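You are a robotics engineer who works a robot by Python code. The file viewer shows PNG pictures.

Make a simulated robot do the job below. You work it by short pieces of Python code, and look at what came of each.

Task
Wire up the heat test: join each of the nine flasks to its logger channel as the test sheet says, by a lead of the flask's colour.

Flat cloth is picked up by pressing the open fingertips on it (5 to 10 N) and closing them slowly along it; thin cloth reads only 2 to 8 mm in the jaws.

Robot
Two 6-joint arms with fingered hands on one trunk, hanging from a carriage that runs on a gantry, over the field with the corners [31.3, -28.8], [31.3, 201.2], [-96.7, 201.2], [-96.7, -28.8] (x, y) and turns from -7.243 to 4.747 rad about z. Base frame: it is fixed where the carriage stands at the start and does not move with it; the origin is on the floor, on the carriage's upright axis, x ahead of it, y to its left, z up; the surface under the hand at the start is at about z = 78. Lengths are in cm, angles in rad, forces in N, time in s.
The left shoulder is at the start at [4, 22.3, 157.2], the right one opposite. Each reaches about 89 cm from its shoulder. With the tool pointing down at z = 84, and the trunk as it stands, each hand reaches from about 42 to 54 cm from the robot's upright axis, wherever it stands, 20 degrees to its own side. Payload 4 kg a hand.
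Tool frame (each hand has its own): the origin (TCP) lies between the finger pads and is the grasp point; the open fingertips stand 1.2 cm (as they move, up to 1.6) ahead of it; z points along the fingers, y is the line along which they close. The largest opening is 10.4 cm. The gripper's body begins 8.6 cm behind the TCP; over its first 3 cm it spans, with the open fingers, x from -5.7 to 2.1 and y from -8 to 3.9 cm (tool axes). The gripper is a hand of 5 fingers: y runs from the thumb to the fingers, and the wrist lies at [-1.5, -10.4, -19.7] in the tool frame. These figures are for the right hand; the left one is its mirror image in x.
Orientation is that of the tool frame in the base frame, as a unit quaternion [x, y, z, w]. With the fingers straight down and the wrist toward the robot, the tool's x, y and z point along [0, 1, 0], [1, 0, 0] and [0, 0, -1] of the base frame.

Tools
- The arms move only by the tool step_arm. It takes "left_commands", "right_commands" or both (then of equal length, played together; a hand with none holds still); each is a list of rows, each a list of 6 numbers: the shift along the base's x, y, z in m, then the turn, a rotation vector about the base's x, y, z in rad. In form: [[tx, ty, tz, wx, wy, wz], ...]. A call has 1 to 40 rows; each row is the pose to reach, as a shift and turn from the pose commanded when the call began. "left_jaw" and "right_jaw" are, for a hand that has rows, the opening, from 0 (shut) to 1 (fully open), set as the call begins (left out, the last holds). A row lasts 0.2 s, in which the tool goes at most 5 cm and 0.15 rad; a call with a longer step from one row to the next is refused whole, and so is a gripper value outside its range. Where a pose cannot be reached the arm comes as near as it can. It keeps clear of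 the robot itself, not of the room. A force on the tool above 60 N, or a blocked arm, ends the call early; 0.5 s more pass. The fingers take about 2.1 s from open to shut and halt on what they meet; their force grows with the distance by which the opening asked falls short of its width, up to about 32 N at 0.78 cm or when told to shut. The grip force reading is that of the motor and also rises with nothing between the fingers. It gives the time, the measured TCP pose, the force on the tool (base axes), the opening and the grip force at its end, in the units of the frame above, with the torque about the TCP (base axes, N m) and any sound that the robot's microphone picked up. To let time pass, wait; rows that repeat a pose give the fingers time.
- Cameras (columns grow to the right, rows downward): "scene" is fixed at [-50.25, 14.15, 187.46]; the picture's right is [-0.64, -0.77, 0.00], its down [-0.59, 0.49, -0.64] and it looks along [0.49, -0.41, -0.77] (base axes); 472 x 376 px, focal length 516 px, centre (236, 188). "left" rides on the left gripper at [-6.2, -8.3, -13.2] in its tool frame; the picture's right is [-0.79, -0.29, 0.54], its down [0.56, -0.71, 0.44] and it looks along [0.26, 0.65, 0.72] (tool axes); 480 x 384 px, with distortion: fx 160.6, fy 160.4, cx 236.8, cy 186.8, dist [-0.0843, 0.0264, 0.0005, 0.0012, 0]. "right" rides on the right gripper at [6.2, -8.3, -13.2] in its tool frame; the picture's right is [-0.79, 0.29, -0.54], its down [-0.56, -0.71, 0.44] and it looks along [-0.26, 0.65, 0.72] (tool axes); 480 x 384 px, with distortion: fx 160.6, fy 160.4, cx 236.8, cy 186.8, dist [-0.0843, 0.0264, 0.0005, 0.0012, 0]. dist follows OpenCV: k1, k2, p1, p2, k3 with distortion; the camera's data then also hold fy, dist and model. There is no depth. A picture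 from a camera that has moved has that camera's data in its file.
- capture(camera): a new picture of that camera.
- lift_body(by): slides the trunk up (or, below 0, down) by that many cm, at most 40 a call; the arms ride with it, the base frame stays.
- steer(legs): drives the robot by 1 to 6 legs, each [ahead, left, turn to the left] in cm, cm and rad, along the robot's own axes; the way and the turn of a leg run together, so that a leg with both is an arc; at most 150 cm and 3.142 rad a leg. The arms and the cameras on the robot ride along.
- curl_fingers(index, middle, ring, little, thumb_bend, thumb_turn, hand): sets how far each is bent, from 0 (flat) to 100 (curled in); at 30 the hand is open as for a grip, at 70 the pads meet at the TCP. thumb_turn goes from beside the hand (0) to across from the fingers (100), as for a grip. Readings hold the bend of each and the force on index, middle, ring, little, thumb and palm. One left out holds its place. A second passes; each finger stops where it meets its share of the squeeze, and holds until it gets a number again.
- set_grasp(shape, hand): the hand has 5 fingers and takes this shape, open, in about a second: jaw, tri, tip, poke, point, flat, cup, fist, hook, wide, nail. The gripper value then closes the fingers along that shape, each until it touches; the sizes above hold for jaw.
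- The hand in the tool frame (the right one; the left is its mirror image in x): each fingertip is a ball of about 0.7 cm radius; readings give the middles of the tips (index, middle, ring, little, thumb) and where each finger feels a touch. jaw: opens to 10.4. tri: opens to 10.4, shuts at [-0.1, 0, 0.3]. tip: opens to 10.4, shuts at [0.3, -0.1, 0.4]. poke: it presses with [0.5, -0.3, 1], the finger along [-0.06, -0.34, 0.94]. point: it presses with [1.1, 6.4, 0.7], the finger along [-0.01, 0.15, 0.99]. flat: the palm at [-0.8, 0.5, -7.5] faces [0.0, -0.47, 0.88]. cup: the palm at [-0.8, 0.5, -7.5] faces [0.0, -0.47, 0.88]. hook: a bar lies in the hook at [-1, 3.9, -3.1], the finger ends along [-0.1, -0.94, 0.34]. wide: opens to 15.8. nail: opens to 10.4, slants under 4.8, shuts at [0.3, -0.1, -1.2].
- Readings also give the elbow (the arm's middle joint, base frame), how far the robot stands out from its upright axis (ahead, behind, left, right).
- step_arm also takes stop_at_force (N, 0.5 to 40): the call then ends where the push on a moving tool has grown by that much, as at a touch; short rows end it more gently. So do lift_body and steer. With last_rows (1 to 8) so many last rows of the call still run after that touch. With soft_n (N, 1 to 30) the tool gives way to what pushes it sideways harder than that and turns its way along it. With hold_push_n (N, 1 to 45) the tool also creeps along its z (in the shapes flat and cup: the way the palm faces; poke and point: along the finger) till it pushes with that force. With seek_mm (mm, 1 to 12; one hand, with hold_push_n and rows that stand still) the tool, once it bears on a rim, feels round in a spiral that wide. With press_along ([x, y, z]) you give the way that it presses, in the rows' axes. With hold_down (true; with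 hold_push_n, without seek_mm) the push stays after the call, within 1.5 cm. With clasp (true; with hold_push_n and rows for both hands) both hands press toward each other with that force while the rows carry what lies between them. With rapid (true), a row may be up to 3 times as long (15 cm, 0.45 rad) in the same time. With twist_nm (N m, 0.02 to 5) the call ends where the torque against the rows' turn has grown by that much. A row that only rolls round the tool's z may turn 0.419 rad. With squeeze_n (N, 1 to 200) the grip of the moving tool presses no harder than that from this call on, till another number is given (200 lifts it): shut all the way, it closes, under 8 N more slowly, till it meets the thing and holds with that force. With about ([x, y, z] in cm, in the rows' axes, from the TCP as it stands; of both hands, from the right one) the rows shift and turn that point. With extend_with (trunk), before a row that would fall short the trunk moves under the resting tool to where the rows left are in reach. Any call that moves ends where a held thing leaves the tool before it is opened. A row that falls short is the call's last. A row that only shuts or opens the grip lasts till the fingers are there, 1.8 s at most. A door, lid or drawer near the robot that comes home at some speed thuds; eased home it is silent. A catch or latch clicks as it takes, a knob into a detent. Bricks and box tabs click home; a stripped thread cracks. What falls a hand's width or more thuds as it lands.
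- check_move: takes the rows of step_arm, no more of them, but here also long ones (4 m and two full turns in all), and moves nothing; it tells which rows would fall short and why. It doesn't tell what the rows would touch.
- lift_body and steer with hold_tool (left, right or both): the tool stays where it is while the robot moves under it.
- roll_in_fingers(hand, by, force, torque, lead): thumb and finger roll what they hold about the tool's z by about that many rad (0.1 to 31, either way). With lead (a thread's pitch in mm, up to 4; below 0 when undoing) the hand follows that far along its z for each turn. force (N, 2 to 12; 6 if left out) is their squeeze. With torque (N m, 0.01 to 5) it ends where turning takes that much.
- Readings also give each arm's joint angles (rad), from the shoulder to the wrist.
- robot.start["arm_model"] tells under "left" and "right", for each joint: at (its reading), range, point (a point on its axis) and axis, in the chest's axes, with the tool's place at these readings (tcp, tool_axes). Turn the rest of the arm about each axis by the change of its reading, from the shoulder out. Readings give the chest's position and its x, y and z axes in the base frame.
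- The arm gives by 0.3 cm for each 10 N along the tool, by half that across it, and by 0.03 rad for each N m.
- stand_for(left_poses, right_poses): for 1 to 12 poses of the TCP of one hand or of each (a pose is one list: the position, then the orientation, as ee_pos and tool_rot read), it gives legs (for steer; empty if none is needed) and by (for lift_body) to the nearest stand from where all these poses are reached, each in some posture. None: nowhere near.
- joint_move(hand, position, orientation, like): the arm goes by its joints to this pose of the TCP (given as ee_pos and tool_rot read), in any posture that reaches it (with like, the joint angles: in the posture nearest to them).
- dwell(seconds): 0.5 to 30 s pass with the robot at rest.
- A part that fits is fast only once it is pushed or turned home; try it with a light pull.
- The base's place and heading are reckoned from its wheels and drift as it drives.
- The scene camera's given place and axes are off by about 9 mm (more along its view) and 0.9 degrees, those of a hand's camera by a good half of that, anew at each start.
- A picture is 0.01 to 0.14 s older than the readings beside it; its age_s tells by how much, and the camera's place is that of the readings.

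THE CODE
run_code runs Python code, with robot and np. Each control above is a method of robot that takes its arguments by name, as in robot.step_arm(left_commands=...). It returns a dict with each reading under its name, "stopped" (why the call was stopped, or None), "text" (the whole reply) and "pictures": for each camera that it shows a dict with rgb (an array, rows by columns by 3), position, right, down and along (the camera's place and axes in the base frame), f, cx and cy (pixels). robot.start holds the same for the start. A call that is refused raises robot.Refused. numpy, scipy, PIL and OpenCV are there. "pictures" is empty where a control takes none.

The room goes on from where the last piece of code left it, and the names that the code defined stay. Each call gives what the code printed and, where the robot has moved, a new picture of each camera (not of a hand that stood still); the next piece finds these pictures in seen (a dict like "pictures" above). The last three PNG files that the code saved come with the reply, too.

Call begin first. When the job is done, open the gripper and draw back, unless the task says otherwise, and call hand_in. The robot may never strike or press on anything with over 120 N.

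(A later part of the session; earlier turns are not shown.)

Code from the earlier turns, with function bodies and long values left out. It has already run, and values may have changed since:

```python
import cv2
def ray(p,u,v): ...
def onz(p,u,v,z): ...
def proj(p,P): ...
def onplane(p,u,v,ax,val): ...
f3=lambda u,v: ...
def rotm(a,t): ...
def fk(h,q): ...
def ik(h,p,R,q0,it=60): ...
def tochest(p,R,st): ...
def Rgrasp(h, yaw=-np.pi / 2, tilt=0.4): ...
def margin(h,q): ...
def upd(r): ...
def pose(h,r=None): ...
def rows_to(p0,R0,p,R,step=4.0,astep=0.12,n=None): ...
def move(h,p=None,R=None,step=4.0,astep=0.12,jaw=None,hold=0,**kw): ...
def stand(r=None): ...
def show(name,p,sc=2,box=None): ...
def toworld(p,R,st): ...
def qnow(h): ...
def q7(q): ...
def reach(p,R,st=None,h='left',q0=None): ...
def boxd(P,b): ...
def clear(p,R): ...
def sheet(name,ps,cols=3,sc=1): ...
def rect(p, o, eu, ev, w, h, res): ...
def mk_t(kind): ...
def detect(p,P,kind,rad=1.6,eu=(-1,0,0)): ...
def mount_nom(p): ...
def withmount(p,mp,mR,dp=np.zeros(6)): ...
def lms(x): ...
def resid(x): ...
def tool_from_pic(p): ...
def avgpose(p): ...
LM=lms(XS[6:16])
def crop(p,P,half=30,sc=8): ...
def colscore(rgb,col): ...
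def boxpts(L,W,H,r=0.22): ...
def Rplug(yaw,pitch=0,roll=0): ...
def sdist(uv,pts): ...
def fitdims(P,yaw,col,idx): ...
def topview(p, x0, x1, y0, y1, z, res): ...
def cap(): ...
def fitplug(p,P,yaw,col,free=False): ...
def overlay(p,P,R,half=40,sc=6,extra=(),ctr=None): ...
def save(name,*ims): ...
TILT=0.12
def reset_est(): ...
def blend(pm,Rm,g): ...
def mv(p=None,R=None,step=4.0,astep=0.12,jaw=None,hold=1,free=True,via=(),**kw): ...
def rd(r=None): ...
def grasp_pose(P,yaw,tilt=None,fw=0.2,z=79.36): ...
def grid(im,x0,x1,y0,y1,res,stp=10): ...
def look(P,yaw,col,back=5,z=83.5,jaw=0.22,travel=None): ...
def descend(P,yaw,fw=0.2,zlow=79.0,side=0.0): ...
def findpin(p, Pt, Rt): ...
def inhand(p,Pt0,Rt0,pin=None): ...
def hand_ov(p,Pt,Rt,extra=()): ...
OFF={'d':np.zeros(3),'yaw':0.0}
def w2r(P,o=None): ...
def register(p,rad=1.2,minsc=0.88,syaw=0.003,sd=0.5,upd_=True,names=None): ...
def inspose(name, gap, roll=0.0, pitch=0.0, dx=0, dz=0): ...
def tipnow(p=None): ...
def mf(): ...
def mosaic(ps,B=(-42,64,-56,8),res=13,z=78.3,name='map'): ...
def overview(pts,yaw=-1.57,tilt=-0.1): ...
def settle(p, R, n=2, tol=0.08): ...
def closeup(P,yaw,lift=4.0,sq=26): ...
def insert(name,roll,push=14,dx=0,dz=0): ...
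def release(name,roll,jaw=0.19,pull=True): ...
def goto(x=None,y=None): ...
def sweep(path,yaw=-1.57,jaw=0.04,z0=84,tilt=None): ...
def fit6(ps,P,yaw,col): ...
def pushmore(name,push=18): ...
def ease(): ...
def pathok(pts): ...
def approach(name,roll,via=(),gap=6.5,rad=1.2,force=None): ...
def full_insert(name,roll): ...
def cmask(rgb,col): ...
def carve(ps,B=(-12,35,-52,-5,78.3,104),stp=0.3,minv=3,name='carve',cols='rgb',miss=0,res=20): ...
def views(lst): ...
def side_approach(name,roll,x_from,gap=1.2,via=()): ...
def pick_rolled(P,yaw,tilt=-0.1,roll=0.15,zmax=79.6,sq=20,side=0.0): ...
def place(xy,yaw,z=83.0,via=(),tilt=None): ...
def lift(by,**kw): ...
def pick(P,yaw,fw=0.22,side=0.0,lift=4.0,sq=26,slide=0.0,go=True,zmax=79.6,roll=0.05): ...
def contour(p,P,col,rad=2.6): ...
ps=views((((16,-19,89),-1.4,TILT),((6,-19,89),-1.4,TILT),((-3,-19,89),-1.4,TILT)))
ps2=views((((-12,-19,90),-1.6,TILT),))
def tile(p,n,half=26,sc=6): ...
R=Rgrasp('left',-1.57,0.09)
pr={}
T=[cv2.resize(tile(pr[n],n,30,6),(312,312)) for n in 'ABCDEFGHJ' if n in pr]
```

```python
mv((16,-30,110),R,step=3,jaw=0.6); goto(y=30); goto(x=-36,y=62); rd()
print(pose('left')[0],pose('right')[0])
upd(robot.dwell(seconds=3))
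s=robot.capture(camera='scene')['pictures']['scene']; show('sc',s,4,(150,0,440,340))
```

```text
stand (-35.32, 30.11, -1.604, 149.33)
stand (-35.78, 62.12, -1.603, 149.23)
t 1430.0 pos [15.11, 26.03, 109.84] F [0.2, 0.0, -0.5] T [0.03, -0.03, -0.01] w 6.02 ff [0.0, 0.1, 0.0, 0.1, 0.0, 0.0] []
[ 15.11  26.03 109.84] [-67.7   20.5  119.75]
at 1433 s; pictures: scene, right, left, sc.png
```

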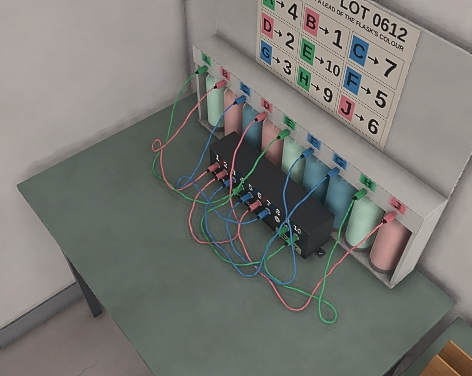

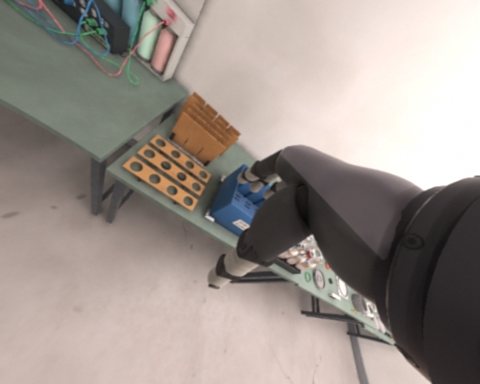

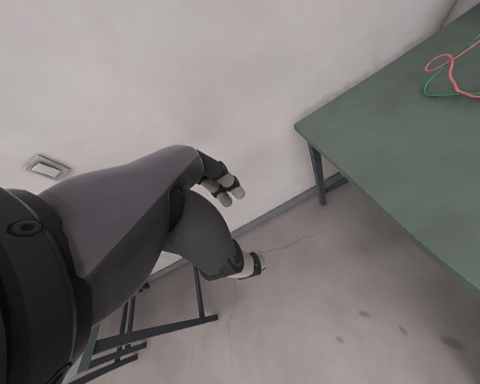

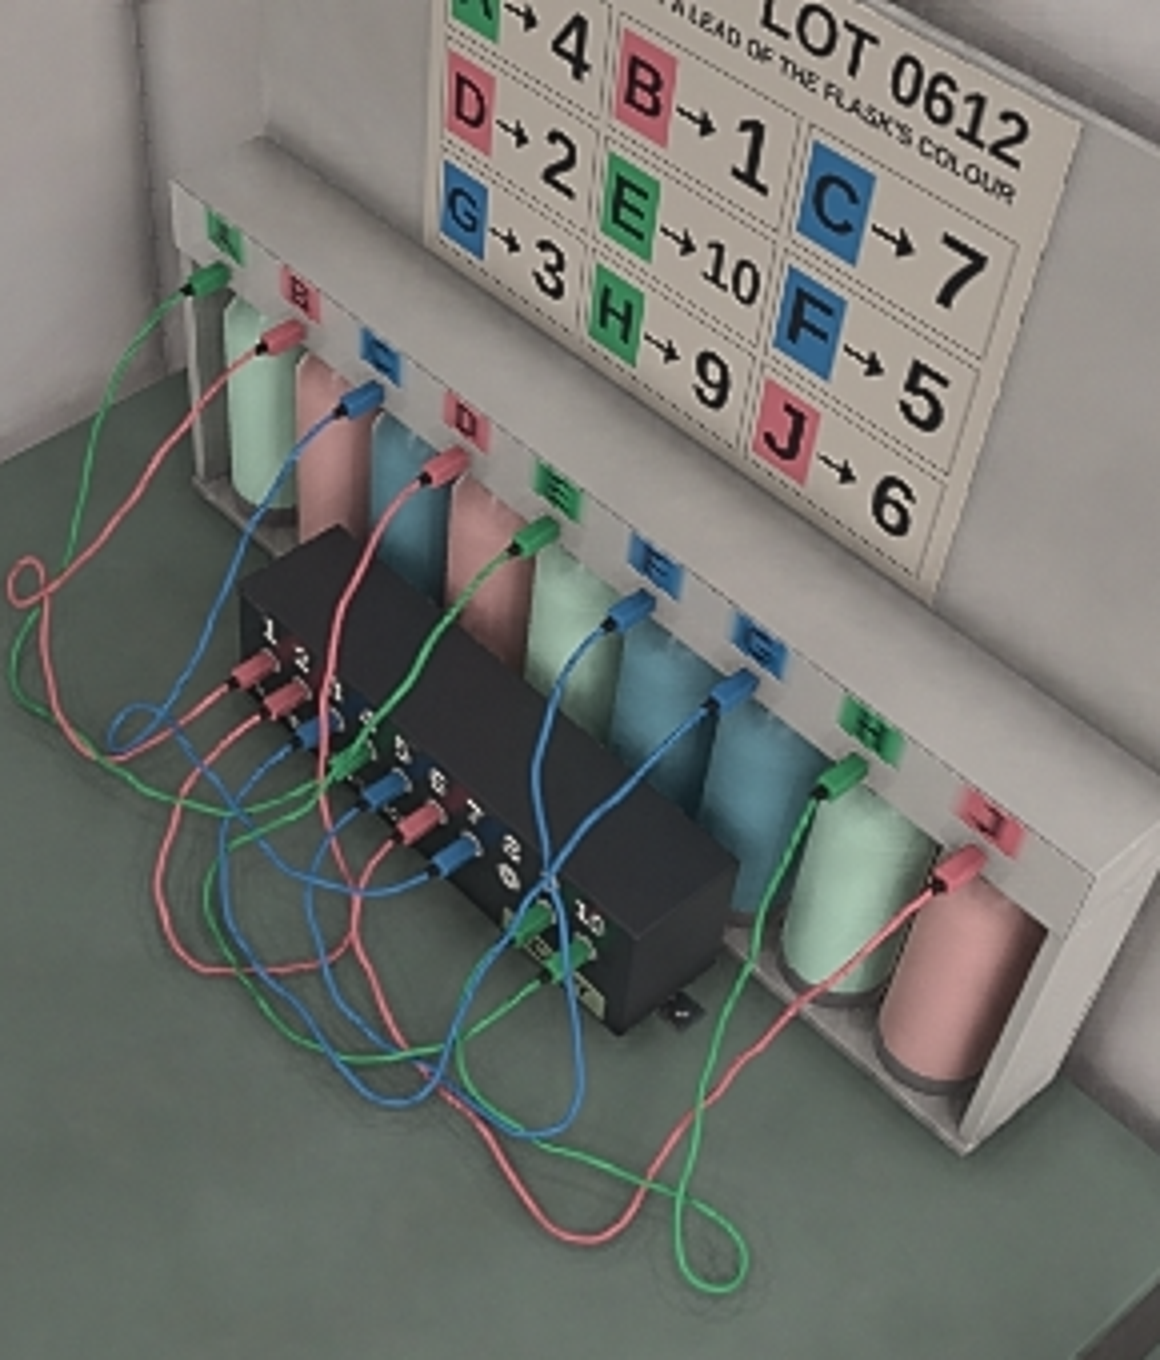

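Request:
hand_in()

```text
Handed in.
```

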